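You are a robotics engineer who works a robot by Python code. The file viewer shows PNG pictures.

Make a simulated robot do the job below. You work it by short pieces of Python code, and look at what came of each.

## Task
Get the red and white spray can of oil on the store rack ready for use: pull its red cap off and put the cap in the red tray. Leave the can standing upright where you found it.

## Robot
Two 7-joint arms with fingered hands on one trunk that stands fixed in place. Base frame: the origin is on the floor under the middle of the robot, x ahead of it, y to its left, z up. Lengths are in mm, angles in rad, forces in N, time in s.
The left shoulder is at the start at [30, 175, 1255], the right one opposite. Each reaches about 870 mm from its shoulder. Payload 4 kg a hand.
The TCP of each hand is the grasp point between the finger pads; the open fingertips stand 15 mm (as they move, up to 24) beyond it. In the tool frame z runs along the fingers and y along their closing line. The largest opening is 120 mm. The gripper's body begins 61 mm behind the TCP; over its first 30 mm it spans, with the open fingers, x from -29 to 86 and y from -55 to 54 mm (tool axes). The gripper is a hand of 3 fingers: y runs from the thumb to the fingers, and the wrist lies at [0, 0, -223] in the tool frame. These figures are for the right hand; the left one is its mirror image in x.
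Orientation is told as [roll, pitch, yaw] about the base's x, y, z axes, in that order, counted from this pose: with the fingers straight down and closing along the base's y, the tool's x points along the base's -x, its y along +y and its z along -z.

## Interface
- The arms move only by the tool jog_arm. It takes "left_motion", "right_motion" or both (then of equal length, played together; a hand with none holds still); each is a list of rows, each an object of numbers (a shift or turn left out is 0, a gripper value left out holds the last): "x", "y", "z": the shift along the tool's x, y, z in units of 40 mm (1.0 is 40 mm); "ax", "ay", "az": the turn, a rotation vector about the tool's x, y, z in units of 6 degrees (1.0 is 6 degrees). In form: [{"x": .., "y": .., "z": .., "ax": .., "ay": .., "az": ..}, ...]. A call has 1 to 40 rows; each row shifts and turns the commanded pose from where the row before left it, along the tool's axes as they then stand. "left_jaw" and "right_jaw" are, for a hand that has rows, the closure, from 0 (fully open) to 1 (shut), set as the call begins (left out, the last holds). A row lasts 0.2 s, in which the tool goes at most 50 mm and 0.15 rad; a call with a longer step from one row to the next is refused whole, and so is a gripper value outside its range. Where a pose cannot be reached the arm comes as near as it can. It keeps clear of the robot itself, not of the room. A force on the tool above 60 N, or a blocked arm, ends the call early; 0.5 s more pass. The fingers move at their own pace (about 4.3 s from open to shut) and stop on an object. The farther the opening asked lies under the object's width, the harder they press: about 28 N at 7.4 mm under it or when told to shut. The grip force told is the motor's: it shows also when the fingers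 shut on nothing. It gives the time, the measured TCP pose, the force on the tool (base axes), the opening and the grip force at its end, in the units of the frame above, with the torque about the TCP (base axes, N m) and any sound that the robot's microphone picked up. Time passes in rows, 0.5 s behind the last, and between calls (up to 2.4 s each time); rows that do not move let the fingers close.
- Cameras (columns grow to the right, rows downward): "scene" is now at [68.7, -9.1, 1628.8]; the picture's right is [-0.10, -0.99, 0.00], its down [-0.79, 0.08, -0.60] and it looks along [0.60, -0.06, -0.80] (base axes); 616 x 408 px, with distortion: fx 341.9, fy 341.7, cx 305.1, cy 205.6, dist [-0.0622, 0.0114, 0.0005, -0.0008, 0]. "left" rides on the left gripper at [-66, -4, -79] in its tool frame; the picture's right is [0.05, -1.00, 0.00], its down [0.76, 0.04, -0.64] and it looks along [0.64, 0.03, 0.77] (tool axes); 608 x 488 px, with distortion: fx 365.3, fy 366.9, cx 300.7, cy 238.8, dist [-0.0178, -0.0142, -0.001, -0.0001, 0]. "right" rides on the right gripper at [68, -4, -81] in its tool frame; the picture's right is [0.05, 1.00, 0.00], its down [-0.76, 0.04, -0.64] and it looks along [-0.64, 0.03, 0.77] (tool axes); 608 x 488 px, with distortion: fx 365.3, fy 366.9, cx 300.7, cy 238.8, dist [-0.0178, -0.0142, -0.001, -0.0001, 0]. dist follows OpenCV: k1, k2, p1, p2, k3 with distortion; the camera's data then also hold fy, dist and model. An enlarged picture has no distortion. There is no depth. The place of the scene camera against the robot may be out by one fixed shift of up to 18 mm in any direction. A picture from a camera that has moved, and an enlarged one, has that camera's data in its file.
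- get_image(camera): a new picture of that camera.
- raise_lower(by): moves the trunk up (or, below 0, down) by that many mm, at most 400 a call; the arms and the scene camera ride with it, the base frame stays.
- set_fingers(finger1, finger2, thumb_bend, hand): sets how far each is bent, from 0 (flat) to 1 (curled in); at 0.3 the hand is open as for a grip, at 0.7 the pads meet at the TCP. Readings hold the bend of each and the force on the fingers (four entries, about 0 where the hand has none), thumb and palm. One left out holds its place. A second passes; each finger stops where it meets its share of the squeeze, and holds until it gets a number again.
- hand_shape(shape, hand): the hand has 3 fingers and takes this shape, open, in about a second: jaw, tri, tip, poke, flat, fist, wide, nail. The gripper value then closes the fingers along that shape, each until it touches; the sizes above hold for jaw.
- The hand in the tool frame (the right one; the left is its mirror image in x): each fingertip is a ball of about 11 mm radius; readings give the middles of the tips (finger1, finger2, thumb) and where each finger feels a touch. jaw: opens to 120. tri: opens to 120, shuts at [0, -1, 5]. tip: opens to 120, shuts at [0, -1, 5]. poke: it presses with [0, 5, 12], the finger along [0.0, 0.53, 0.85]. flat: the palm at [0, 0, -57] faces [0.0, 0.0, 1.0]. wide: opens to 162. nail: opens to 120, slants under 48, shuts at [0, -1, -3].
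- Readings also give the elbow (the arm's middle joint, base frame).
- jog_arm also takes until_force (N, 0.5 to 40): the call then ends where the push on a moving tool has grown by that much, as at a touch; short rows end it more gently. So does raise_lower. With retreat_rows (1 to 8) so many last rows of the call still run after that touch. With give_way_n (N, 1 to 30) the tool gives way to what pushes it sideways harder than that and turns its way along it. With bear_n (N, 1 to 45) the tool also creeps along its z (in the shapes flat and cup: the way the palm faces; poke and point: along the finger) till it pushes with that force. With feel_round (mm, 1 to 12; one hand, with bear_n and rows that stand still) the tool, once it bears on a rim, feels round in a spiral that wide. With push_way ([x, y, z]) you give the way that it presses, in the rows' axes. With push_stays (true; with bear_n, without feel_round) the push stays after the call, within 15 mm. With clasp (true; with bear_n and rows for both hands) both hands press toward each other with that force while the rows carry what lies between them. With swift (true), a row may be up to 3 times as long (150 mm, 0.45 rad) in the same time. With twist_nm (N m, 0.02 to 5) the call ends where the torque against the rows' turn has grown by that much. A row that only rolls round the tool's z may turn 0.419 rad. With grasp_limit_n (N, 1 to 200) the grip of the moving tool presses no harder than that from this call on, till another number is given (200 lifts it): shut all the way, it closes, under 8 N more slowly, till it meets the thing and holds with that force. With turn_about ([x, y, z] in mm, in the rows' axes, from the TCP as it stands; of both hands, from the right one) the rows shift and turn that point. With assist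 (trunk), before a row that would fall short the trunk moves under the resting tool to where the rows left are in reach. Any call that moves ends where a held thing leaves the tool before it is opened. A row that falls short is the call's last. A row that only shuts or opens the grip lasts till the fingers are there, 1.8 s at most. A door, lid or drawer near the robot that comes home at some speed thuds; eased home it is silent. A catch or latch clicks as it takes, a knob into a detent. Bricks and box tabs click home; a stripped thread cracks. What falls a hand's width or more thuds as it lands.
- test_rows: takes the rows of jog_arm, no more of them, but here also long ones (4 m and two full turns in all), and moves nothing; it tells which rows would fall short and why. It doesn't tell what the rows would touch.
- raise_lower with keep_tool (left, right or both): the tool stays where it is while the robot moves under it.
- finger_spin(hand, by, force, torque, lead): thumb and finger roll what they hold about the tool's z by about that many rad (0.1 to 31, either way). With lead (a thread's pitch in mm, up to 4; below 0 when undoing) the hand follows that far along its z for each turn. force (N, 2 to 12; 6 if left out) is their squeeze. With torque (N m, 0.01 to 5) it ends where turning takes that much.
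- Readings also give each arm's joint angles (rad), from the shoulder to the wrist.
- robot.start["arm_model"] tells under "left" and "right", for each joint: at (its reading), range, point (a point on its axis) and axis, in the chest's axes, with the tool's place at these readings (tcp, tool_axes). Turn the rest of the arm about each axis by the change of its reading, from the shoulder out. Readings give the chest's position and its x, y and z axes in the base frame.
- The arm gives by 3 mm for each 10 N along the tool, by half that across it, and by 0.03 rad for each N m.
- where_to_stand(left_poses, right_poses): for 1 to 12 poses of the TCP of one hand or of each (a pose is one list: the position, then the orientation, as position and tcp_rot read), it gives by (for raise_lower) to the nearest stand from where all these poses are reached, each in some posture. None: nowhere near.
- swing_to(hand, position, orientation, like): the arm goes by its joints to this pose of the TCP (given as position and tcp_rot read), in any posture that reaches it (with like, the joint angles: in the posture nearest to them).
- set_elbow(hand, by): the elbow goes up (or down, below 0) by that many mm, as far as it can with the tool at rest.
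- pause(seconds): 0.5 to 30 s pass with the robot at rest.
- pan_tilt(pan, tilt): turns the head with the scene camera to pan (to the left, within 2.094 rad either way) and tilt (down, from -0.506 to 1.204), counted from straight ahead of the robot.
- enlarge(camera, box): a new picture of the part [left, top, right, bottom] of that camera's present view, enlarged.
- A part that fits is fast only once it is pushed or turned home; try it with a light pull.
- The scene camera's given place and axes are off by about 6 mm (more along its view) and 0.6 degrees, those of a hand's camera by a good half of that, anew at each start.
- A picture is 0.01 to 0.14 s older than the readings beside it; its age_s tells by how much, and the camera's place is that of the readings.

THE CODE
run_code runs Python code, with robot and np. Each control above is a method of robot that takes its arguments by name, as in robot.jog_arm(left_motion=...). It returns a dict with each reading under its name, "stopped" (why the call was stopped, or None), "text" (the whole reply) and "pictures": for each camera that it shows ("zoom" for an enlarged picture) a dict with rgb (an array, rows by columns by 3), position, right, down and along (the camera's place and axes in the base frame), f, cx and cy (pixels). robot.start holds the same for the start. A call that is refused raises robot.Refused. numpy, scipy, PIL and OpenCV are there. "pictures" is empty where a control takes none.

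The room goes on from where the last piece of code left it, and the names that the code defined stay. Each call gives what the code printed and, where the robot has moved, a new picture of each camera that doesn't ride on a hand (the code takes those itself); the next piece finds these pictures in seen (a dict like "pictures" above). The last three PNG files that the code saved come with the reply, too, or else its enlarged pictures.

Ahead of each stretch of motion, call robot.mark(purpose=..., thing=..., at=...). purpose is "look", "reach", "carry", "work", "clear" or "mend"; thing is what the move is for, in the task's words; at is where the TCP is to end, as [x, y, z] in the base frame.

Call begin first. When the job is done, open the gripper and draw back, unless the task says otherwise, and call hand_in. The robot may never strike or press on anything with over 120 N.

Request:
begin()

```text
The code runs in /workdir/runs/start0.
time_s: 0.0
left_position: [430.8, 125.1, 1161.5]
left_tcp_rot: [0.0, 0.001, 0.001]
left_contact_force: [0.6, 0.2, -0.5]
left_torque: [0.0, 0.01, 0.0]
left_gripper_width: 119.9
left_grasp_force: 0.1
left_shape: jaw
left_bend: [0.3, 0.3, 0.3]
left_finger forces: [0.1, 0.1, 0.0, 0.1, 0.1, 0.0]
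left_fingertips: [[-14.3, 70.7, 5.0], [15.9, 70.9, 4.7], [0.1, -71.6, 2.9]]
left_joint angles: [-0.34, 0.405, -0.141, 1.936, -0.367, 0.913, 2.019]
left_elbow: [188.1, 227.5, 1546.1]
right_position: [366.1, -255.8, 1154.0]
right_tcp_rot: [-0.001, -0.002, 0.0]
right_contact_force: [-0.1, 0.5, 0.2]
right_torque: [-0.02, -0.05, 0.01]
right_gripper_width: 120.0
right_grasp_force: 0.1
right_shape: jaw
right_bend: [0.3, 0.3, 0.3]
right_finger forces: [0.0, 0.1, 0.0, 0.0, 0.0, 0.1]
right_fingertips: [[15.4, 69.9, 5.6], [-15.3, 70.0, 5.2], [-0.3, -72.0, 2.7]]
right_joint angles: [0.291, 0.157, 0.206, 2.154, -0.508, 0.869, -1.319]
right_elbow: [114.4, -304.0, 1552.1]
trunk travel left (down, up): [-316.0, 224.0]
chest position: [0.5, -0.8, 1254.9]
chest axes: [[1.0, 0.0, -0.0003], [0.0, 1.0, 0.0], [0.0003, 0.0, 1.0]]
head pan, tilt: [-0.103, 0.923]
at 0 s; pictures: scene
```

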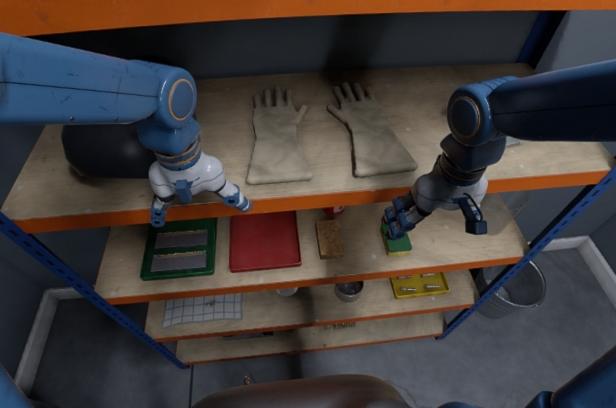

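```python
import json
from PIL import Image
s=robot.start
for k,v in s.items():
    if k not in('pictures','text'): print(k, v)
p=s['pictures']['scene']
print({k:v for k,v in p.items() if k!='rgb'})
r=robot.enlarge(camera='scene',box=[210,170,430,320])
Image.fromarray(r['pictures']['zoom']['rgb']).save('z1.png')
for c in('left','right'):
    r=robot.get_image(camera=c)
    Image.fromarray(r['pictures'][c]['rgb']).save(c+'.png')
    print({k:v for k,v in r['pictures'][c].items() if k!='rgb'})
```

```text
stopped None
time_s 0.0
left_position [430.8, 125.1, 1161.5]
left_tcp_rot [0.0, 0.001, 0.001]
left_contact_force [0.6, 0.2, -0.5]
left_torque [0.0, 0.01, 0.0]
left_gripper_width 119.9
left_grasp_force 0.1
left_shape jaw
left_bend [0.3, 0.3, 0.3]
left_finger forces [0.1, 0.1, 0.0, 0.1, 0.1, 0.0]
left_fingertips [[-14.3, 70.7, 5.0], [15.9, 70.9, 4.7], [0.1, -71.6, 2.9]]
left_joint angles [-0.34, 0.405, -0.141, 1.936, -0.367, 0.913, 2.019]
left_elbow [188.1, 227.5, 1546.1]
right_position [366.1, -255.8, 1154.0]
right_tcp_rot [-0.001, -0.002, 0.0]
right_contact_force [-0.1, 0.5, 0.2]
right_torque [-0.02, -0.05, 0.01]
right_gripper_width 120.0
right_grasp_force 0.1
right_shape jaw
right_bend [0.3, 0.3, 0.3]
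right_finger forces [0.0, 0.1, 0.0, 0.0, 0.0, 0.1]
right_fingertips [[15.4, 69.9, 5.6], [-15.3, 70.0, 5.2], [-0.3, -72.0, 2.7]]
right_joint angles [0.291, 0.157, 0.206, 2.154, -0.508, 0.869, -1.319]
right_elbow [114.4, -304.0, 1552.1]
trunk travel left (down, up) [-316.0, 224.0]
chest position [0.5, -0.8, 1254.9]
chest axes [[1.0, 0.0, -0.0003], [0.0, 1.0, 0.0], [0.0003, 0.0, 1.0]]
head pan, tilt [-0.103, 0.923]
arm_model {'left': {'at': [-0.33964, 0.40492, -0.14067, 1.9354, -0.36582, 0.91281, 2.02004], 'range': [[-2.25147, 2.25147], [-1.46608, 2.05949], [-2.56563, 2.56563], [0.03491, 2.56563], [-2.86234, 2.86234], [-2.00713, 2.00713], [-3.00197, 3.00197]], 'point': [[29.6, 120.1, -150.1], [29.6, 175.0, 0.2], [66.6, 194.2, 90.9], [185.7, 228.3, 291.5], [279.9, 197.2, 258.0], [428.8, 125.4, 130.4], [428.8, 125.4, 60.4]], 'axis': [[-0.0003, 0.3429, 0.9394], [0.3333, 0.8857, -0.3232], [-0.3711, -0.1919, -0.9086], [0.2085, 0.9362, -0.2829], [-0.7131, 0.3435, 0.6112], [0.4341, 0.9009, 0.0002], [-0.0004, 0.0, 1.0]], 'slides': [False, False, False, False, False, False, False], 'tcp': [428.9, 125.4, -92.2], 'tool_axes': [[-1.0, -0.0001, -0.0004], [-0.0001, 1.0, 0.0], [0.0004, 0.0, -1.0]]}, 'right': {'at': [0.29112, 0.15673, 0.20577, 2.15426, -0.50807, 0.86848, -1.31999], 'range': [[-2.25147, 2.25147], [-1.46608, 2.05949], [-2.56563, 2.56563], [0.03491, 2.56563], [-2.86234, 2.86234], [-2.00713, 2.00713], [-3.00197, 3.00197]], 'point': [[29.6, -120.1, -150.1], [29.6, -175.0, 0.2], [44.5, -213.0, 91.3], [114.7, -302.6, 297.7], [211.5, -295.9, 258.3], [366.0, -256.3, 123.4], [366.0, -256.3, 53.4]], 'axis': [[0.0003, 0.3429, -0.9394], [0.2869, 0.8998, 0.3286], [0.1493, -0.3808, 0.9125], [0.0875, 0.9243, 0.3714], [0.7397, 0.1894, -0.6457], [-0.2482, 0.9687, -0.0001], [0.0003, -0.0001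, -1.0]], 'slides': [False, False, False, False, False, False, False], 'tcp': [366.1, -256.3, -99.2], 'tool_axes': [[-1.0, 0.0, -0.0003], [0.0, 1.0, -0.0001], [0.0003, -0.0001, -1.0]]}}
{'position': array([  68.7,   -9.1, 1628.8]), 'right': array([-0.1026, -0.9947,  0.    ]), 'down': array([-0.7931,  0.0818, -0.6036]), 'along': array([ 0.6004, -0.0619, -0.7973]), 'f': 341.9, 'cx': 305.1, 'cy': 205.6, 'fy': 341.7, 'dist': array([-0.0622,  0.0114,  0.0005, -0.0008,  0.    ]), 'model': 'radial', 'age_s': 0.074}
{'position': array([ 496. ,  120.7, 1239.7]), 'right': array([-0.0555, -0.9984,  0.0016]), 'down': array([-0.7645,  0.0435,  0.6432]), 'along': array([-0.6422,  0.0345, -0.7657]), 'f': 365.3, 'cx': 300.7, 'cy': 238.8, 'fy': 366.9, 'dist': array([-0.0178, -0.0142, -0.001 , -0.0001,  0.    ]), 'model': 'radial', 'age_s': 0.064}
{'position': array([ 299.5, -260.9, 1235. ]), 'right': array([-5.490e-02,  9.985e-01,  7.000e-04]), 'down': array([0.7644, 0.0416, 0.6434]), 'along': array([ 0.6424,  0.0359, -0.7655]), 'f': 365.3, 'cx': 300.7, 'cy': 238.8, 'fy': 366.9, 'dist': array([-0.0178, -0.0142, -0.001 , -0.0001,  0.    ]), 'model': 'radial', 'age_s': 0.078}
at 0 s; pictures: z1.png, left.png, right.png
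```

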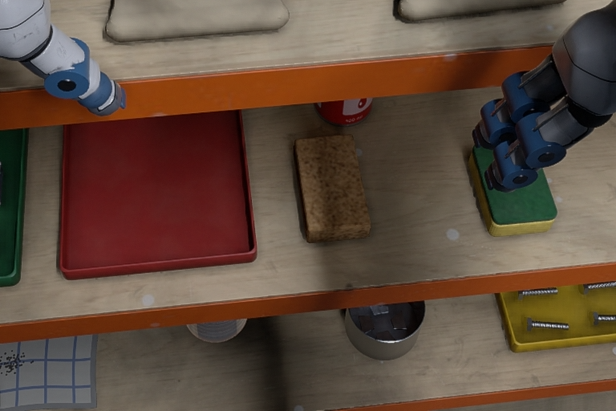

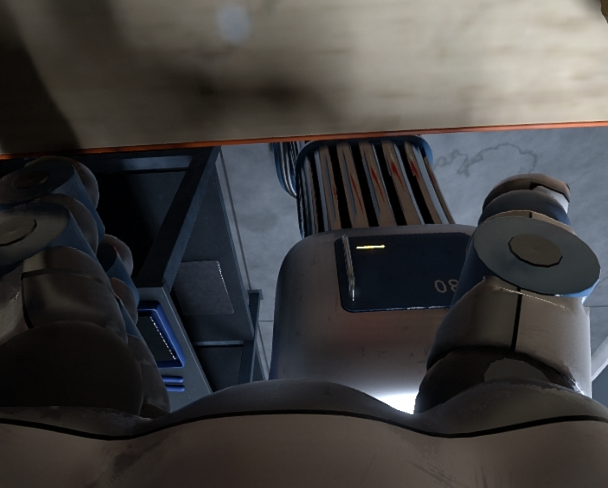

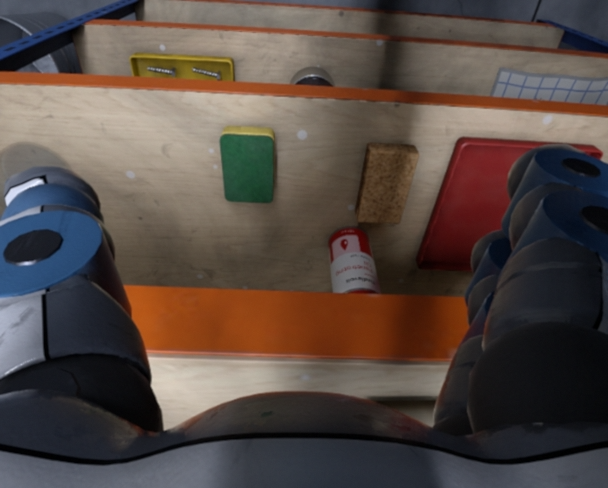

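```python
import cv2
from scipy.spatial.transform import Rotation as Rot
def ray(p,u,v):
    K=np.array([[p['f'],0,p['cx']],[0,p.get('fy',p['f']),p['cy']],[0,0,1.]])
    d=p.get('dist',None)
    if d is None: d=np.zeros(5)
    x,y=cv2.undistortPoints(np.array([[[u,v]]],float),K,np.array(d,float))[0,0]
    r=x*np.array(p['right'])+y*np.array(p['down'])+np.array(p['along'])
    return np.array(p['position'],float), r/np.linalg.norm(r)
def proj(p,X):
    X=np.atleast_2d(np.array(X,float))-np.array(p['position'])
    c=np.stack([X@np.array(p['right']),X@np.array(p['down']),X@np.array(p['along'])],1)
    K=np.array([[p['f'],0,p['cx']],[0,p.get('fy',p['f']),p['cy']],[0,0,1.]])
    d=p.get('dist',None)
    if d is None: d=np.zeros(5)
    return cv2.projectPoints(c,np.zeros(3),np.zeros(3),K,np.array(d,float))[0][:,0]
def tri(*obs):
    A=np.zeros((3,3));b=np.zeros(3);rs=[]
    for p,u,v in obs:
        o,d=ray(p,u,v);M=np.eye(3)-np.outer(d,d);A+=M;b+=M@o;rs.append((o,M))
    X=np.linalg.solve(A,b)
    return X.round(1),[round(float(np.linalg.norm(M@(X-o))),1) for o,M in rs]
def onz(p,u,v,z):
    o,d=ray(p,u,v);return (o+d*(z-o[2])/d[2]).round(1)
def pic(c): return robot.get_image(camera=c)['pictures'][c]
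def zoom(c,box): return robot.enlarge(camera=c,box=box)['pictures']['zoom']
def save(p,n,s=1):
    im=Image.fromarray(p['rgb'])
    if s!=1: im=im.resize((int(im.width*s),int(im.height*s)),Image.LANCZOS)
    im.save(n)
S0=pic('scene');R0=pic('right');L0=pic('left')
ZS0=zoom('scene',[210,170,430,320])
ZR0=zoom('right',[200,100,480,325])
print({k:v for k,v in ZR0.items() if k!='rgb'},ZR0['rgb'].shape)
save(S0,'a.png',2);save(R0,'b.png',2);save(ZR0,'c.png')
```

```text
{'position': array([ 299.5, -260.9, 1235. ]), 'right': array([-5.490e-02,  9.985e-01,  7.000e-04]), 'down': array([0.7644, 0.0416, 0.6434]), 'along': array([ 0.6424,  0.0359, -0.7655]), 'f': 786.7, 'cx': 218.1, 'cy': 299.8, 'age_s': 0.078} (486, 608, 3)
at 0 s; pictures: a.png, b.png, c.png
```

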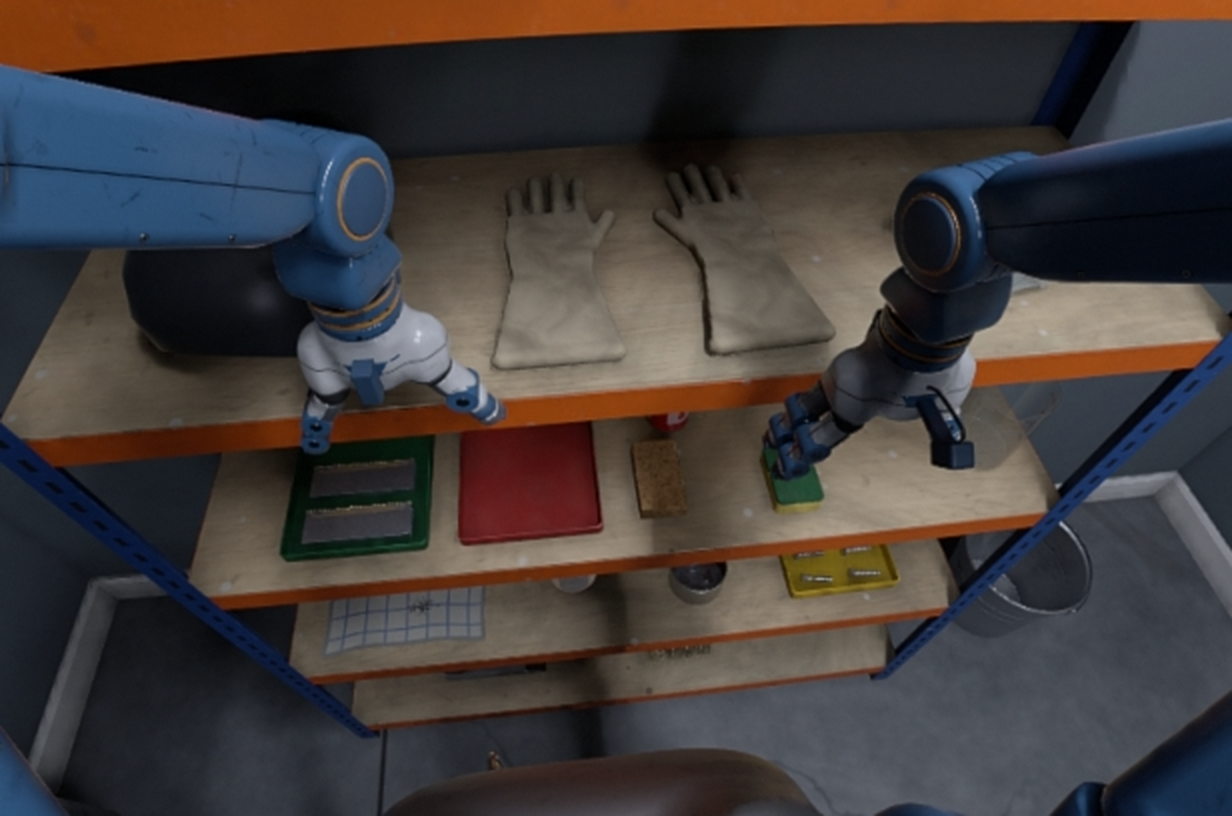

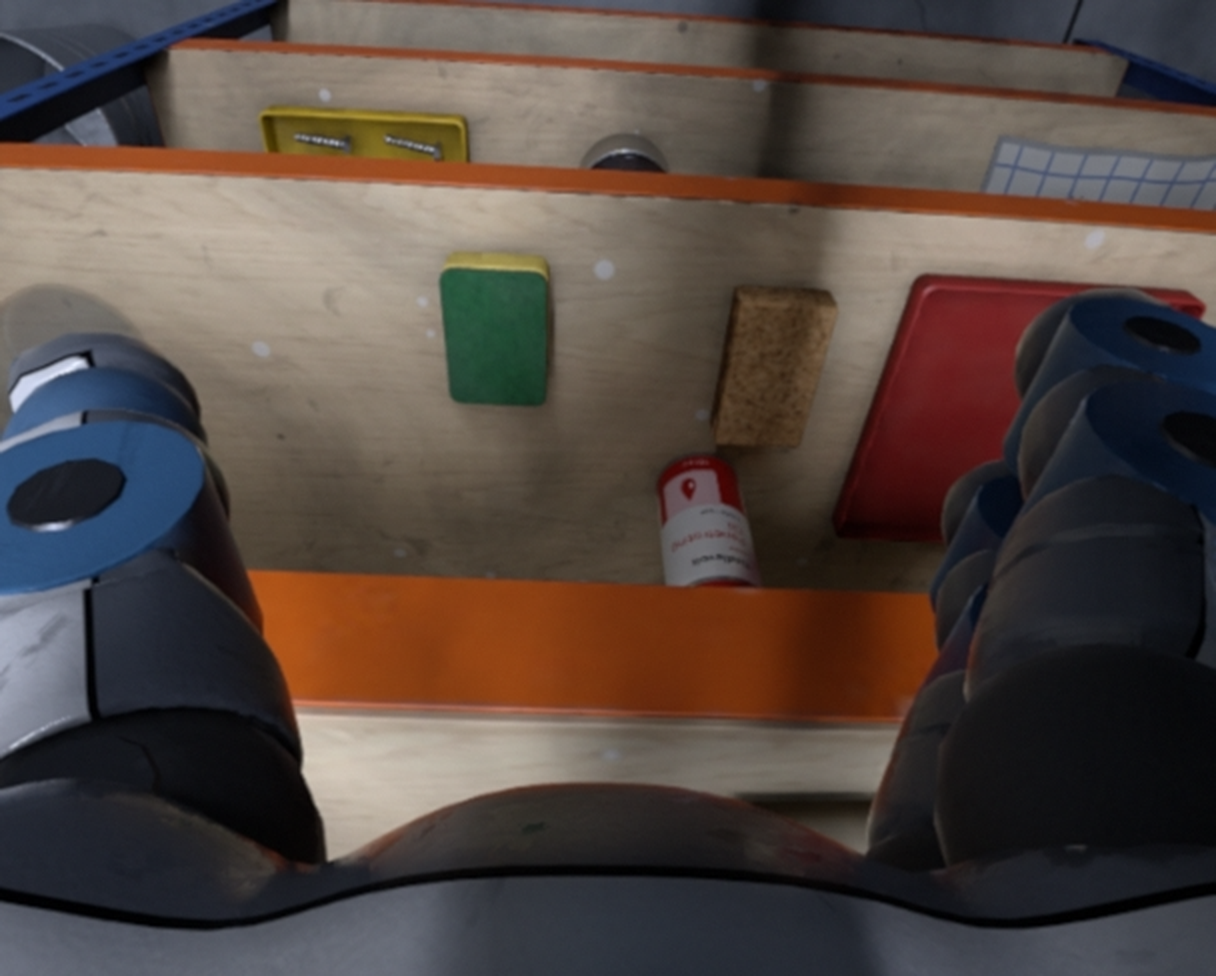

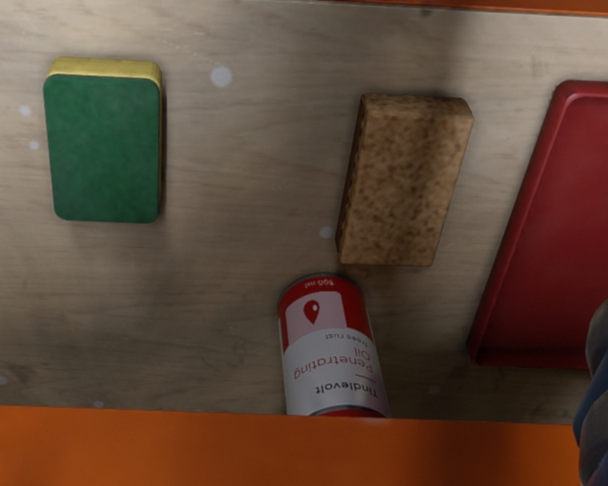

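```python
print('spot1',tri((ZS0,453,234.5),(ZR0,221,76)))
print('spot2',tri((ZS0,149,301),(R0,1094/2,239/2)))
print('spot3',tri((ZS0,358.5,152),(ZR0,326,232.5)))
print('knot',tri((ZS0,349,287),(ZR0,426,13)))
print('cork top far right',tri((ZS0,353,135),(ZR0,341,264)))
print('cork top far left',tri((ZS0,296,139),(ZR0,433,266)))
print('upper spot',tri((S0,745/2,372/2),(R0,610/2,755/2)))
save(zoom('scene',[320,160,440,240]),'a.png',2)
save(zoom('right',[200,280,460,440]),'b.png',2)
```

```text
spot1 (array([ 502.6, -247.2,  788.3]), [2.9, 2.9])
spot2 (array([464.4,  65.6, 783.9]), [1.8, 1.8])
spot3 (array([ 616.8, -167.5,  782.6]), [2.7, 2.7])
knot (array([ 458.4, -132.3,  785.3]), [1.7, 1.7])
cork top far right (array([ 621. , -159.7,  811.7]), [1.9, 1.9])
cork top far left (array([619.1, -97.7, 814. ]), [3.2, 3.2])
upper spot (array([ 541.1, -223.8, 1079.6]), [26.7, 26.7])
at 0 s; pictures: a.png, b.png
```

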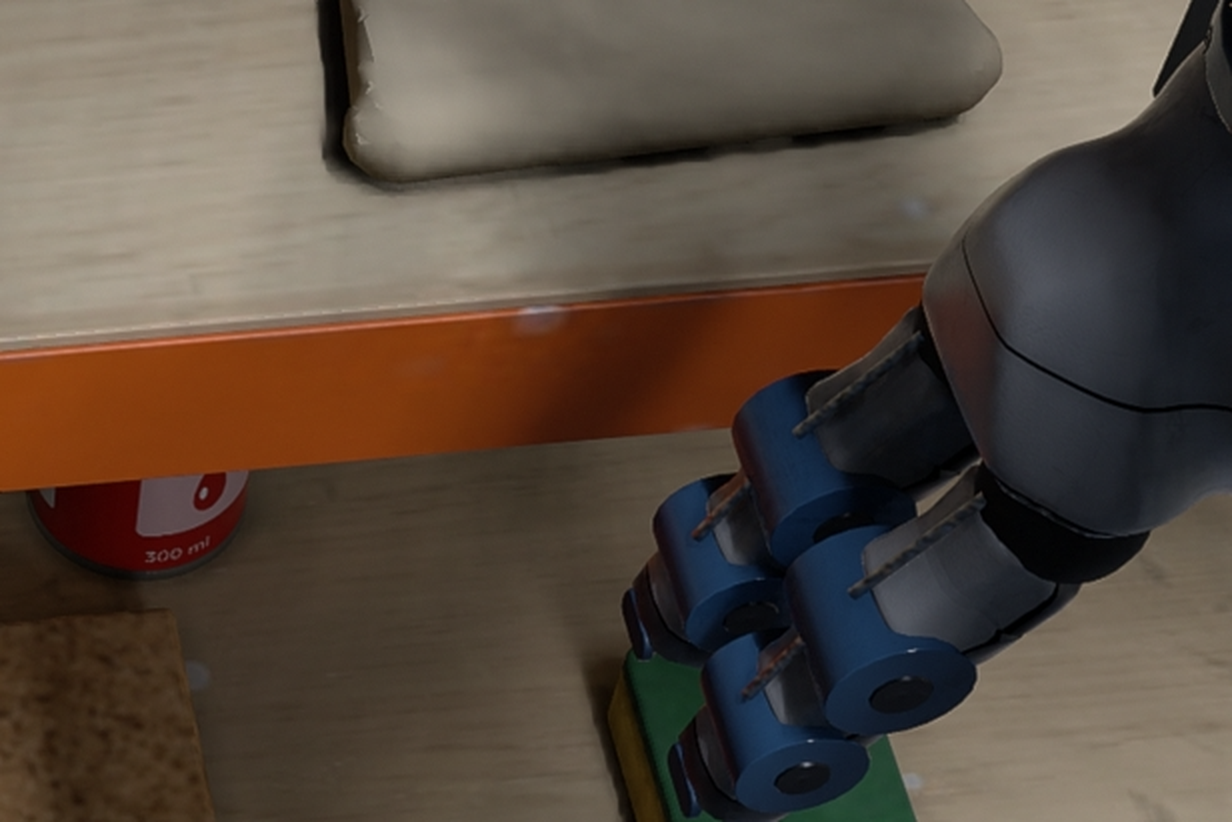

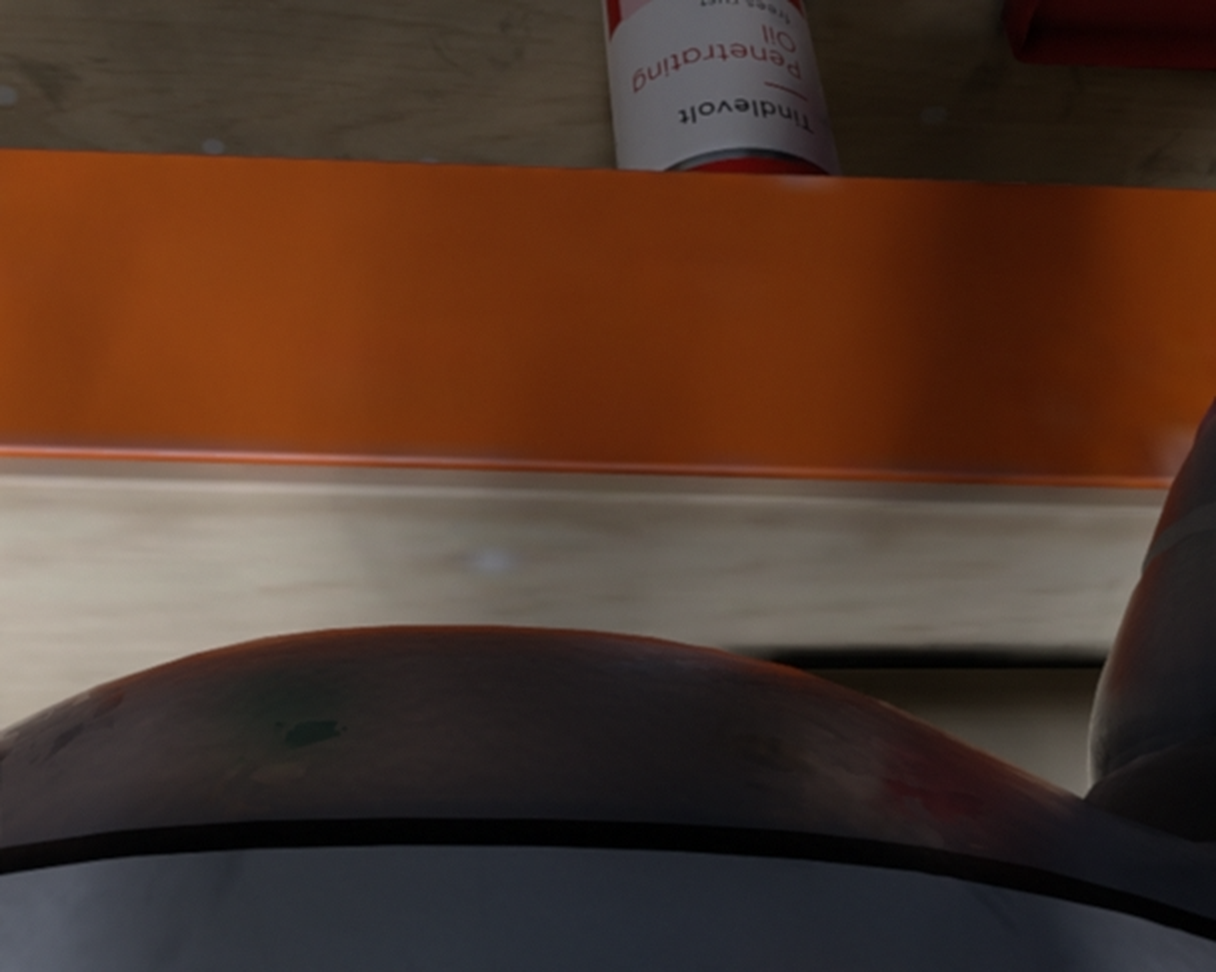

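```python
ZA=zoom('scene',[320,160,440,240]);ZB=zoom('right',[200,280,460,440])
print('upper spot',tri((ZA,914/2,208/2),(ZB,490/2,560/2)))
print('beam spot',tri((ZA,540/2,318/2),(ZB,1180/2,450/2)))
def onx(p,u,v,x):
    o,d=ray(p,u,v);return (o+d*(x-o[0])/d[0]).round(1)
# edge lines by plane intersection
def line(p1,a1,b1,p2,a2,b2,ys=(-400,-130,200)):
    o1,d1=ray(p1,*a1);_,e1=ray(p1,*b1);n1=np.cross(d1,e1)
    o2,d2=ray(p2,*a2);_,e2=ray(p2,*b2);n2=np.cross(d2,e2)
    return [np.linalg.solve(np.array([n1,n2,[0,1,0]]),[n1@o1,n2@o2,y]).round(1) for y in ys]
print('beam top',line(ZA,(0,352/2),(920/2,274/2),ZB,(0,457/2),(1160/2,488/2)))
print('beam bottom',line(ZA,(0,491/2),(730/2,428/2),ZB,(0,149/2),(1215/2,189/2)))
print('mid shelf front',line(ZS0,(0,325),(615,263),R0,(0,168/2),(1215/2,230/2)))
for n,(u,v) in dict(canfront=(320,273),canl=(277,305),canr=(366,300)).items(): print(n,onz(ZR0,u,v,785))
for n,(u,v) in dict(canfront=(140/2,578/2),canl=(27/2,495/2),canr=(249/2,480/2)).items(): print(n,onz(ZA,u,v,785))
for n,(u,v) in dict(t1=(60,272),t2=(257,255),t3=(243,112)).items(): print(n,onz(ZS0,u,v,800))
print(onz(R0,836/2,535/2,800))
print('sponge',onz(ZR0,45,75,815),onz(ZR0,160,222,815))
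print('cork',onz(ZR0,365,112,813),onz(ZR0,473,116,813))
print('top of can',onx(ZR0,340,406,640))
print('posts',onz(S0,215/2,600/2,785),onz(S0,1050/2,512/2,785))
print('top beam',onx(S0,300,17,450),onx(S0,100,28,450))
```

```text
upper spot (array([ 476.2, -250.5, 1138.2]), [2.6, 2.6])
beam spot (array([ 459. , -176.3, 1133.9]), [3.4, 3.4])
beam top [array([ 471.9, -400. , 1127.8]), array([ 470.5, -130. , 1127.7]), array([ 468.7,  200. , 1127.6])]
beam bottom [array([ 476.7, -400. , 1077.2]), array([ 476.1, -130. , 1076.4]), array([ 475.4,  200. , 1075.5])]
mid shelf front [array([ 436.2, -400. ,  834.1]), array([ 435.6, -130. ,  832.2]), array([434.9, 200. , 829.9])]
canfront [ 647.7 -167.3  785. ]
canl [ 679.8 -195.3  785. ]
canr [ 671.3 -129.4  785. ]
canfront [ 654.3 -156.7  785. ]
canl [ 688.4 -127.3  785. ]
canr [ 687.1 -195.4  785. ]
t1 [498.5 151.  800. ]
t2 [497.1 -43.9 800. ]
t3 [674.6 -45.5 800. ]
[716.2 -41.5 800. ]
sponge [ 492.4 -347.5  815. ] [ 588.7 -282.2  815. ]
cork [ 506.  -163.4  813. ] [505.1 -99.7 813. ]
top of can [ 640.  -170.2  921.5]
posts [449.6 470.  785. ] [ 460.4 -680.9  785. ]
top beam [ 450.   -43.  1462.4] [ 450.   169.9 1464.2]
at 0 s; pictures: 012_zoom.png, 013_zoom.png
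```

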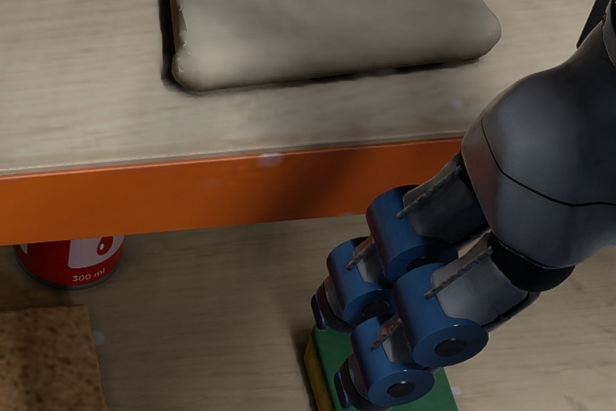

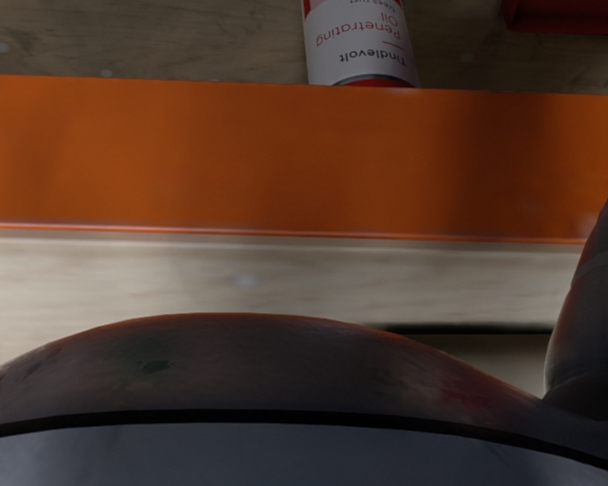

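```python
AM=robot.start['arm_model']
R0m=np.diag([-1.,1,-1])
def Rof(rpy): return Rot.from_euler('xyz',rpy).as_matrix()@R0m
def rpyof(R): return Rot.from_matrix(R@R0m.T).as_euler('xyz')
def fk(h,q,chest=(0.5,-0.8,1254.9)):
    m=AM[h];R=np.eye(3);t=np.zeros(3);pts=[]
    for i in range(7):
        p=np.array(m['point'][i]);a=np.array(m['axis'][i]);a=a/np.linalg.norm(a)
        pts.append(R@p+t)
        Ri=Rot.from_rotvec(a*(q[i]-m['at'][i])).as_matrix()
        t=R@(p-Ri@p)+t;R=R@Ri
    return R@np.array(m['tcp'])+t+chest, R@np.array(m['tool_axes']).T, np.array(pts)+chest
def handR(h,yaw,pitch,roll=0):
    y,p=np.radians([yaw,pitch])
    z=np.array([np.cos(y)*np.cos(p),np.sin(y)*np.cos(p),-np.sin(p)])
    up=np.array([np.cos(y)*np.sin(p),np.sin(y)*np.sin(p),np.cos(p)])
    x=up if h=='right' else -up
    R=np.stack([x,np.cross(z,x),z],1)
    return R@Rot.from_euler('z',roll,degrees=True).as_matrix()
from scipy.optimize import least_squares
def ik(h,P,R,chest,q0,w=0.5):
    rg=np.array(AM[h]['range']);q0=np.clip(q0,rg[:,0]+1e-3,rg[:,1]-1e-3)
    def f(q):
        p,Rr,_=fk(h,q,chest)
        return np.r_[p-P,300*Rot.from_matrix(Rr@R.T).as_rotvec(),w*(q-q0)]
    s=least_squares(f,q0,bounds=(rg[:,0],rg[:,1]))
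    return s.x,np.linalg.norm(s.fun[:6])
np.set_printoptions(precision=2,suppress=True,linewidth=160)
for cz in(939,1000,1100):
  for h,P,R in [('left',(683,-161,940),handR('left',-45,0)),('left',(390,150,960),handR('left',-45,0)),('left',(600,50,820),handR('left',-30,15)),('right',(683,-161,845),handR('right',45,8)),('right',(390,-330,900),handR('right',40,8))]:
    q0=np.array(AM[h]['at']); 
    if h=='right': q0[6]=1.5
    q,e=ik(h,np.array(P,float),R,np.array([0.5,-.8,cz]),q0)
    pts=fk(h,q,np.array([0.5,-.8,cz]))[2]
    print(cz,h,P,q,round(e,1),'elbow',pts[3].round(),'wrist',pts[5].round())
print(robot.where_to_stand(left_poses=[[683,-161,940,*rpyof(handR('left',-45,1))]],right_poses=[[683,-161,845,*rpyof(handR('right',45,8))]])['text'])
save(zoom('scene',[370,120,550,260]),'a.png',2)
save(zoom('scene',[120,110,280,240]),'b.png',2)
```

```text
939 left (683, -161, 940) [-0.27  0.99  0.09  1.45 -0.67 -0.69  1.67] 0.0 elbow [ 317.  149. 1110.] wrist [526.  -4. 940.]
939 left (390, 150, 960) [-1.34 -1.1  -1.45  2.57 -1.61 -0.08  1.71] 7.0 elbow [ -2. 504. 983.] wrist [240. 313. 961.]
939 left (600, 50, 820) [-0.08  0.76 -0.11  2.07 -0.53 -0.9   1.49] 0.0 elbow [ 285.  233. 1148.] wrist [414. 158. 878.]
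939 right (683, -161, 845) [ 1.    1.45  1.4   1.48 -0.63  0.32  0.43] 0.0 elbow [ 240. -431.  882.] wrist [ 527. -317.  876.]
939 right (390, -330, 900) [-1.12 -1.47 -1.32  2.21 -0.66  0.64  0.56] 0.0 elbow [ -82. -484.  873.] wrist [ 221. -472.  931.]
1000 left (683, -161, 940) [-0.24  1.11  0.08  1.43 -0.66 -0.78  1.62] 0.0 elbow [ 335.  142. 1135.] wrist [526.  -4. 940.]
1000 left (390, 150, 960) [ 0.93  0.37  0.35  2.57 -1.44 -1.16  1.53] 5.0 elbow [ 132.  384. 1240.] wrist [237. 311. 959.]
1000 left (600, 50, 820) [-0.02  0.93 -0.1   2.02 -0.54 -1.01  1.43] 0.0 elbow [ 317.  232. 1162.] wrist [414. 158. 878.]
1000 right (683, -161, 845) [ 1.01  1.59  1.39  1.43 -0.63  0.35  0.28] 0.0 elbow [ 236. -419.  898.] wrist [ 527. -317.  876.]
1000 right (390, -330, 900) [ 1.23  0.45  0.26  2.19  1.28  1.19 -1.29] 0.0 elbow [  97. -427. 1211.] wrist [ 221. -472.  931.]
1100 left (683, -161, 940) [-0.18  1.34  0.07  1.32 -0.69 -0.89  1.58] 0.0 elbow [ 356.  131. 1161.] wrist [526.  -4. 940.]
1100 left (390, 150, 960) [ 0.76  0.74  0.06  2.47 -1.46 -1.29  1.25] 0.0 elbow [ 212.  412. 1250.] wrist [233. 307. 960.]
1100 left (600, 50, 820) [ 0.09  1.2  -0.08  1.85 -0.58 -1.11  1.37] 0.0 elbow [ 352.  233. 1171.] wrist [414. 158. 878.]
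1100 right (683, -161, 845) [ 0.5   1.28  0.18  1.24 -1.58 -0.89  1.98] 0.0 elbow [ 322. -340. 1106.] wrist [ 527. -317.  876.]
1100 right (390, -330, 900) [ 1.16  0.75  0.12  2.06 -1.84 -1.2   1.65] 0.0 elbow [ 136. -466. 1228.] wrist [ 221. -472.  931.]
by: -300.0
at 0 s; pictures: scene, a.png, b.png
```

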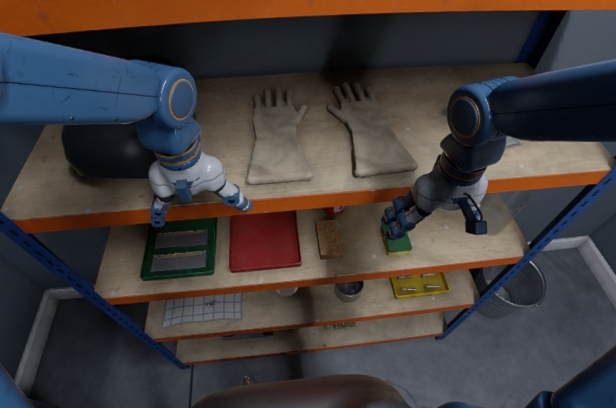

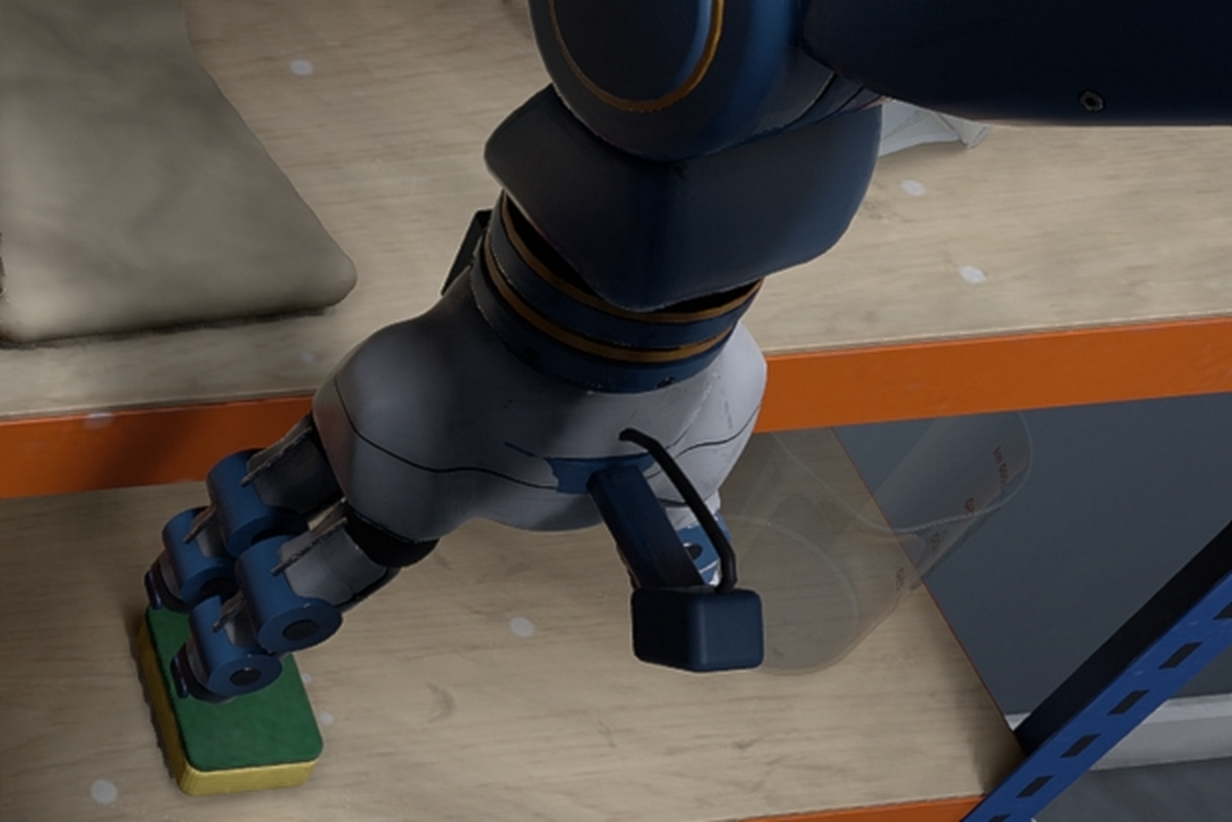

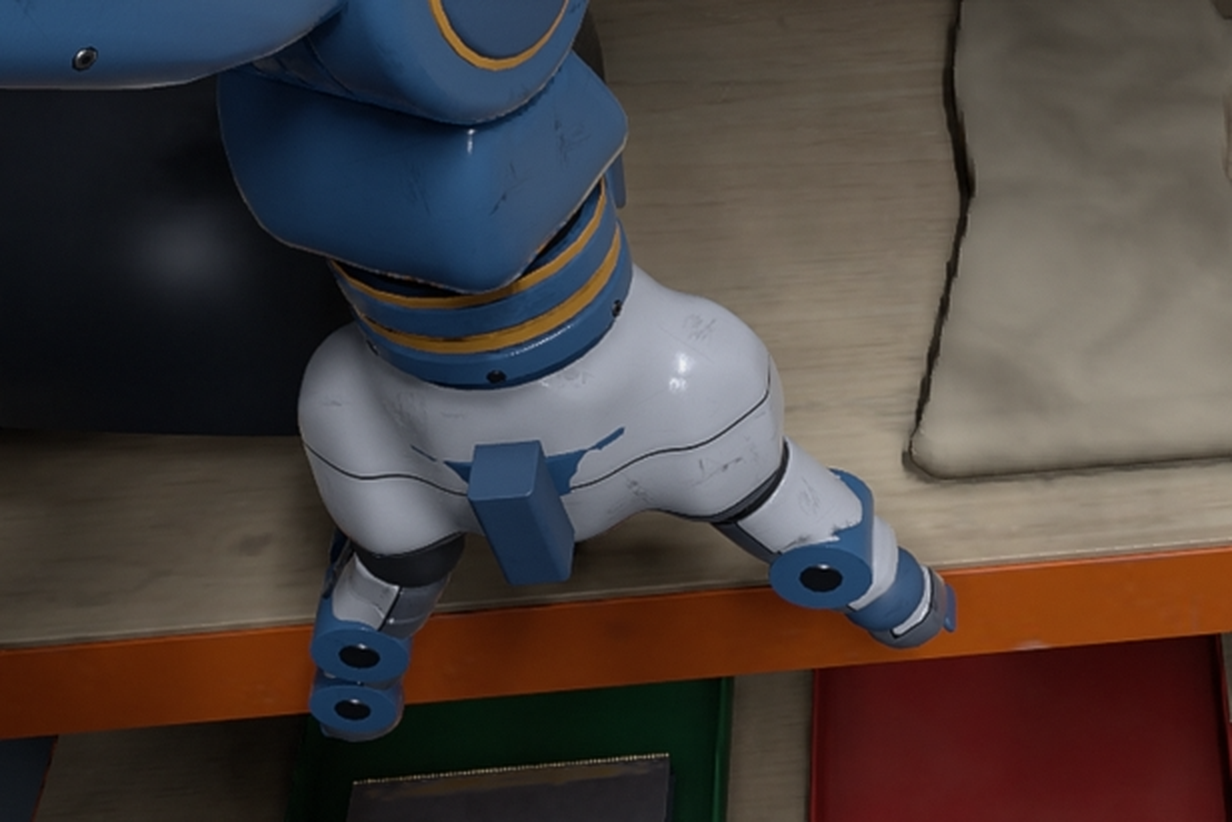

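```python
print('edge from left cam',onz(L0,300,139,1138),onz(L0,20,156,1138))
print('jug',onz(S0,485,207,785),onz(S0,488,218,785))
print('left skirting',onz(S0,55,297,0),onz(S0,30,385,0),'right',onz(S0,580,247,0),onz(S0,615,290,0))
print('cabinet',onz(L0,220,150,0),onz(L0,255,300,0),onz(L0,150,290,800),onz(L0,215,400,800))
from scipy.interpolate import CubicSpline, PchipInterpolator
from scipy.spatial.transform import RotationSpline, Slerp
last=dict(robot.start)
def pose(h): return np.array(last[h+'_position'],float),Rof(last[h+'_tcp_rot'])
def path(P0,Ra,wps,n,ease=True):
    Ps=np.array([P0]+[np.array(w[0],float) for w in wps]);Rs=Rot.from_matrix([Ra]+[w[1] for w in wps])
    d=np.linalg.norm(np.diff(Ps,axis=0),axis=1)+200*(Rs[:-1].inv()*Rs[1:]).magnitude()+1e-6
    t=np.r_[0,np.cumsum(d)]/d.sum()
    u=np.linspace(0,1,n+1)
    if ease: u=0.5*u+0.5*(3*u*u-2*u**3)
    u=np.clip(u,0,t[-1])
    P=PchipInterpolator(t,Ps)(u);R=Slerp(t,Rs)(u).as_matrix()
    return P,R
def torows(P,R):
    rows=[]
    for i in range(len(P)-1):
        d=R[i].T@(P[i+1]-P[i])/40;w=np.degrees(Rot.from_matrix(R[i].T@R[i+1]).as_rotvec())/6
        rows.append(dict(zip(('x','y','z','ax','ay','az'),[round(float(v),5) for v in np.r_[d,w]])))
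    return rows
def rows(h,wps,n,start=None,ease=True):
    P0,Ra=start if start is not None else pose(h)
    return torows(*path(P0,Ra,wps,n,ease))
def rep(r,hs=('left','right')):
    global last
    last.update({k:v for k,v in r.items() if k!='pictures'})
    print(r['text'])
RL1=handR('left',-52,22);RR1=handR('right',40,28,180)
PL1=np.array([352,200,1290.]);PR1=np.array([360,-310,1265.])
lr=rows('left',[(PL1,RL1)],15);rr=rows('right',[(PR1,RR1)],15)
def corners(h):
    s=1 if h=='right' else -1
    c=[[x,y,z] for x in(-32,32) for y in(-84,81) for z in(-60,15)]+[[s*86,y,z] for y in(-20,15) for z in(-61,-95)]+[[x,y,-223] for x,y in((55,0),(-55,0),(0,55),(0,-55))]
    return np.array(c,float)
for h,P1,R1 in(('left',PL1,RL1),('right',PR1,RR1)):
    P,R=path(*pose(h),[(P1,R1)],15)
    for p,r_ in list(zip(P,R))[::2]+[(P[-1],R[-1])]:
        C=corners(h)@r_.T+p;i=C[:8,0].argmax()
        print(h,p.round(),'finger max',C[i].round(),'cam',C[8+C[8:12,0].argmax()].round(),'wrist',(p-223*r_[:,2]).round())
print(robot.test_rows(left_motion=lr,right_motion=rr)['text'])
```

```text
edge from left cam [ 449.1  123.4 1138. ] [ 448.9  210.3 1138. ]
jug [ 640.8 -636.5  785. ] [ 599.2 -628.1  785. ]
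left skirting [ 843.5 1196.1    0. ] [ 428.1 1179.     0. ] right [  842.  -1660.4     0. ] [  574.3 -1702.3     0. ]
cabinet [-102.  450.    0.] [-940.4  434.7    0. ] [ 23.5 416.1 800. ] [-387.2  385.   800. ]
left [ 431.  125. 1162.] finger max [ 463.   41. 1221.] cam [ 517.  105. 1256.] wrist [ 431.  125. 1384.]
left [ 424.  132. 1173.] finger max [ 463.  210. 1158.] cam [ 504.  144. 1242.] wrist [ 402.  144. 1395.]
left [ 413.  142. 1190.] finger max [ 462.  214. 1176.] cam [ 484.  151. 1269.] wrist [ 363.  172. 1405.]
left [ 401.  153. 1210.] finger max [ 461.  218. 1199.] cam [ 459.  162. 1299.] wrist [ 320.  209. 1410.]
left [ 388.  166. 1231.] finger max [ 457.  221. 1227.] cam [ 430.  176. 1328.] wrist [ 282.  251. 1408.]
left [ 375.  178. 1252.] finger max [ 451.  224. 1256.] cam [ 401.  192. 1354.] wrist [ 253.  292. 1399.]
left [ 364.  189. 1270.] finger max [ 443.  226. 1284.] cam [ 375.  209. 1374.] wrist [ 235.  328. 1388.]
left [ 355.  197. 1285.] finger max [ 435.  229. 1306.] cam [ 356.  223. 1388.] wrist [ 227.  354. 1377.]
left [ 352.  200. 1290.] finger max [ 432.  229. 1314.] cam [ 349.  228. 1393.] wrist [ 225.  363. 1374.]
right [ 366. -256. 1154.] finger max [ 398. -175. 1139.] cam [ 280. -241. 1215.] wrist [ 366. -256. 1377.]
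right [ 366. -261. 1164.] finger max [ 404. -342. 1150.] cam [ 275. -288. 1216.] wrist [ 344. -269. 1386.]
right [ 365. -268. 1179.] finger max [ 411. -345. 1166.] cam [ 271. -304. 1216.] wrist [ 315. -289. 1395.]
right [ 364. -276. 1196.] finger max [ 419. -348. 1187.] cam [ 270. -324. 1216.] wrist [ 284. -317. 1400.]
right [ 363. -285. 1214.] finger max [ 426. -350. 1211.] cam [ 272. -343. 1215.] wrist [ 255. -348. 1399.]
right [ 362. -294. 1232.] finger max [ 432. -352. 1237.] cam [ 279. -360. 1215.] wrist [ 232. -379. 1392.]
right [ 361. -302. 1248.] finger max [ 434. -354. 1260.] cam [ 288. -374. 1215.] wrist [ 218. -407. 1383.]
right [ 360. -308. 1261.] finger max [ 436. -356. 1279.] cam [ 297. -383. 1217.] wrist [ 211. -429. 1373.]
right [ 360. -310. 1265.] finger max [ 436. -356. 1286.] cam [ 301. -386. 1218.] wrist [ 209. -437. 1370.]
every row is in reach
left fingertips at the last pose, as now bent (base frame): [[413.0, 236.0, 1303.0], [406.0, 245.0, 1275.0], [295.0, 154.0, 1289.0]]
right fingertips at the last pose, as now bent (base frame): [[314.0, -259.0, 1251.0], [324.0, -250.0, 1277.0], [409.0, -364.0, 1265.0]]
at 0 s; pictures: scene
```

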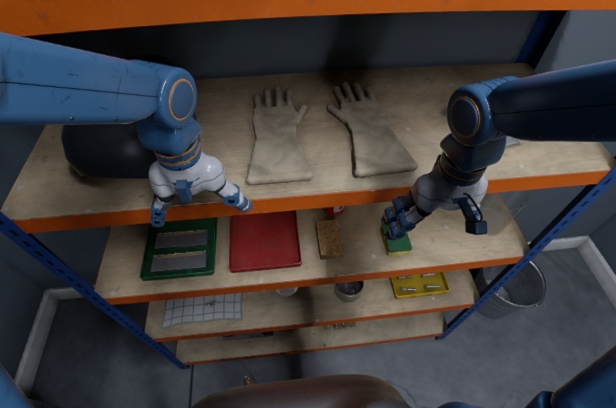

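```python
PR1=np.array([355,-310,1265.]);PL1=np.array([350,200,1290.])
lr=rows('left',[(PL1,RL1)],15);rr=rows('right',[(PR1,RR1)],15)
robot.mark(purpose='reach',thing='spray can of oil',at=[355,-310,955])
r=robot.jog_arm(left_motion=lr,right_motion=rr);rep(r)
ok=r['stopped'] is None
for h in('left','right'):
    P,R=pose(h);tips=np.array(last[h+'_fingertips'])@R.T+P
    print(h,tips.round());ok=ok and tips[:,0].max()<420
if ok:
    r=robot.raise_lower(by=max(-312,last['trunk travel left (down, up)'][0]+2));rep(r)
    S1=pic('scene');R1=pic('right');L1=pic('left')
    save(S1,'a.png',2);save(R1,'b.png',1.5);save(L1,'c.png')
```

```text
time_s: 3.6
left_position: [348.3, 200.1, 1290.3]
left_tcp_rot: [-0.005, -1.189, -0.906]
left_contact_force: [-0.3, -0.6, 0.6]
left_torque: [-0.01, 0.02, 0.0]
left_gripper_width: 119.9
left_grasp_force: 0.0
left_shape: jaw
left_bend: [0.3, 0.3, 0.3]
left_finger forces: [0.0, 0.1, 0.0, 0.0, 0.0, 0.0]
left_fingertips: [[-14.3, 70.7, 5.0], [15.9, 70.9, 4.7], [0.1, -71.6, 2.9]]
left_joint angles: [-0.681, -0.49, -1.023, 2.423, 0.691, 0.677, -0.33]
left_elbow: [-63.6, 384.2, 1501.4]
right_position: [355.4, -310.9, 1265.9]
right_tcp_rot: [0.008, -1.085, 0.687]
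right_contact_force: [0.1, -0.1, -0.4]
right_torque: [0.03, 0.02, -0.01]
right_gripper_width: 120.0
right_grasp_force: 0.0
right_shape: jaw
right_bend: [0.3, 0.3, 0.3]
right_finger forces: [0.0, 0.0, 0.0, 0.0, 0.0, 0.1]
right_fingertips: [[15.4, 69.9, 5.6], [-15.3, 70.0, 5.2], [-0.3, -72.0, 2.7]]
right_joint angles: [-0.754, -0.691, -1.168, 2.274, 0.145, 0.623, -3.011]
right_elbow: [-94.3, -416.8, 1448.7]
left joints allow a turn about the tool's z of: [4.363, -3.665]
right joints allow a turn about the tool's z of: [6.283, -1.047]
trunk travel left (down, up): [-316.0, 224.0]
chest position: [0.2, -0.9, 1255.1]
chest axes: [[1.0, -0.0001, -0.0001], [0.0001, 1.0, 0.0001], [0.0001, -0.0001, 1.0]]
head pan, tilt: [-0.103, 0.923]
left [[ 410.  236. 1302.]
 [ 403.  245. 1274.]
 [ 293.  154. 1289.]]
right [[ 309. -259. 1250.]
 [ 320. -250. 1277.]
 [ 403. -365. 1265.]]
time_s: 7.9
left_position: [348.8, 200.0, 978.9]
left_tcp_rot: [-0.007, -1.19, -0.903]
left_contact_force: [-0.5, 0.2, 0.1]
left_torque: [-0.01, 0.01, 0.03]
left_gripper_width: 119.9
left_grasp_force: 0.0
left_shape: jaw
left_bend: [0.3, 0.3, 0.3]
left_finger forces: [0.0, 0.0, 0.0, 0.0, 0.0, 0.0]
left_fingertips: [[-14.3, 70.7, 5.0], [15.9, 70.9, 4.7], [0.1, -71.6, 2.9]]
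left_joint angles: [-0.688, -0.492, -1.026, 2.423, 0.686, 0.672, -0.325]
left_elbow: [-57.6, 383.2, 1186.1]
right_position: [356.0, -312.0, 954.0]
right_tcp_rot: [0.011, -1.084, 0.686]
right_contact_force: [-0.3, 1.0, -0.9]
right_torque: [0.01, 0.02, -0.02]
right_gripper_width: 120.0
right_grasp_force: 0.0
right_shape: jaw
right_bend: [0.3, 0.3, 0.3]
right_finger forces: [0.0, 0.0, 0.1, 0.1, 0.1, 0.0]
right_fingertips: [[15.4, 69.9, 5.6], [-15.3, 70.0, 5.2], [-0.3, -72.0, 2.7]]
right_joint angles: [-0.752, -0.689, -1.168, 2.276, 0.147, 0.623, -3.012]
right_elbow: [-93.1, -418.2, 1138.0]
trunk travel left (down, up): [-4.0, 536.0]
chest position: [0.9, 0.4, 943.4]
chest axes: [[1.0, -0.0001, -0.0001], [0.0001, 1.0, 0.0001], [0.0001, -0.0001, 1.0]]
head pan, tilt: [-0.103, 0.923]
at 8 s; pictures: scene, a.png, b.png, c.png
```

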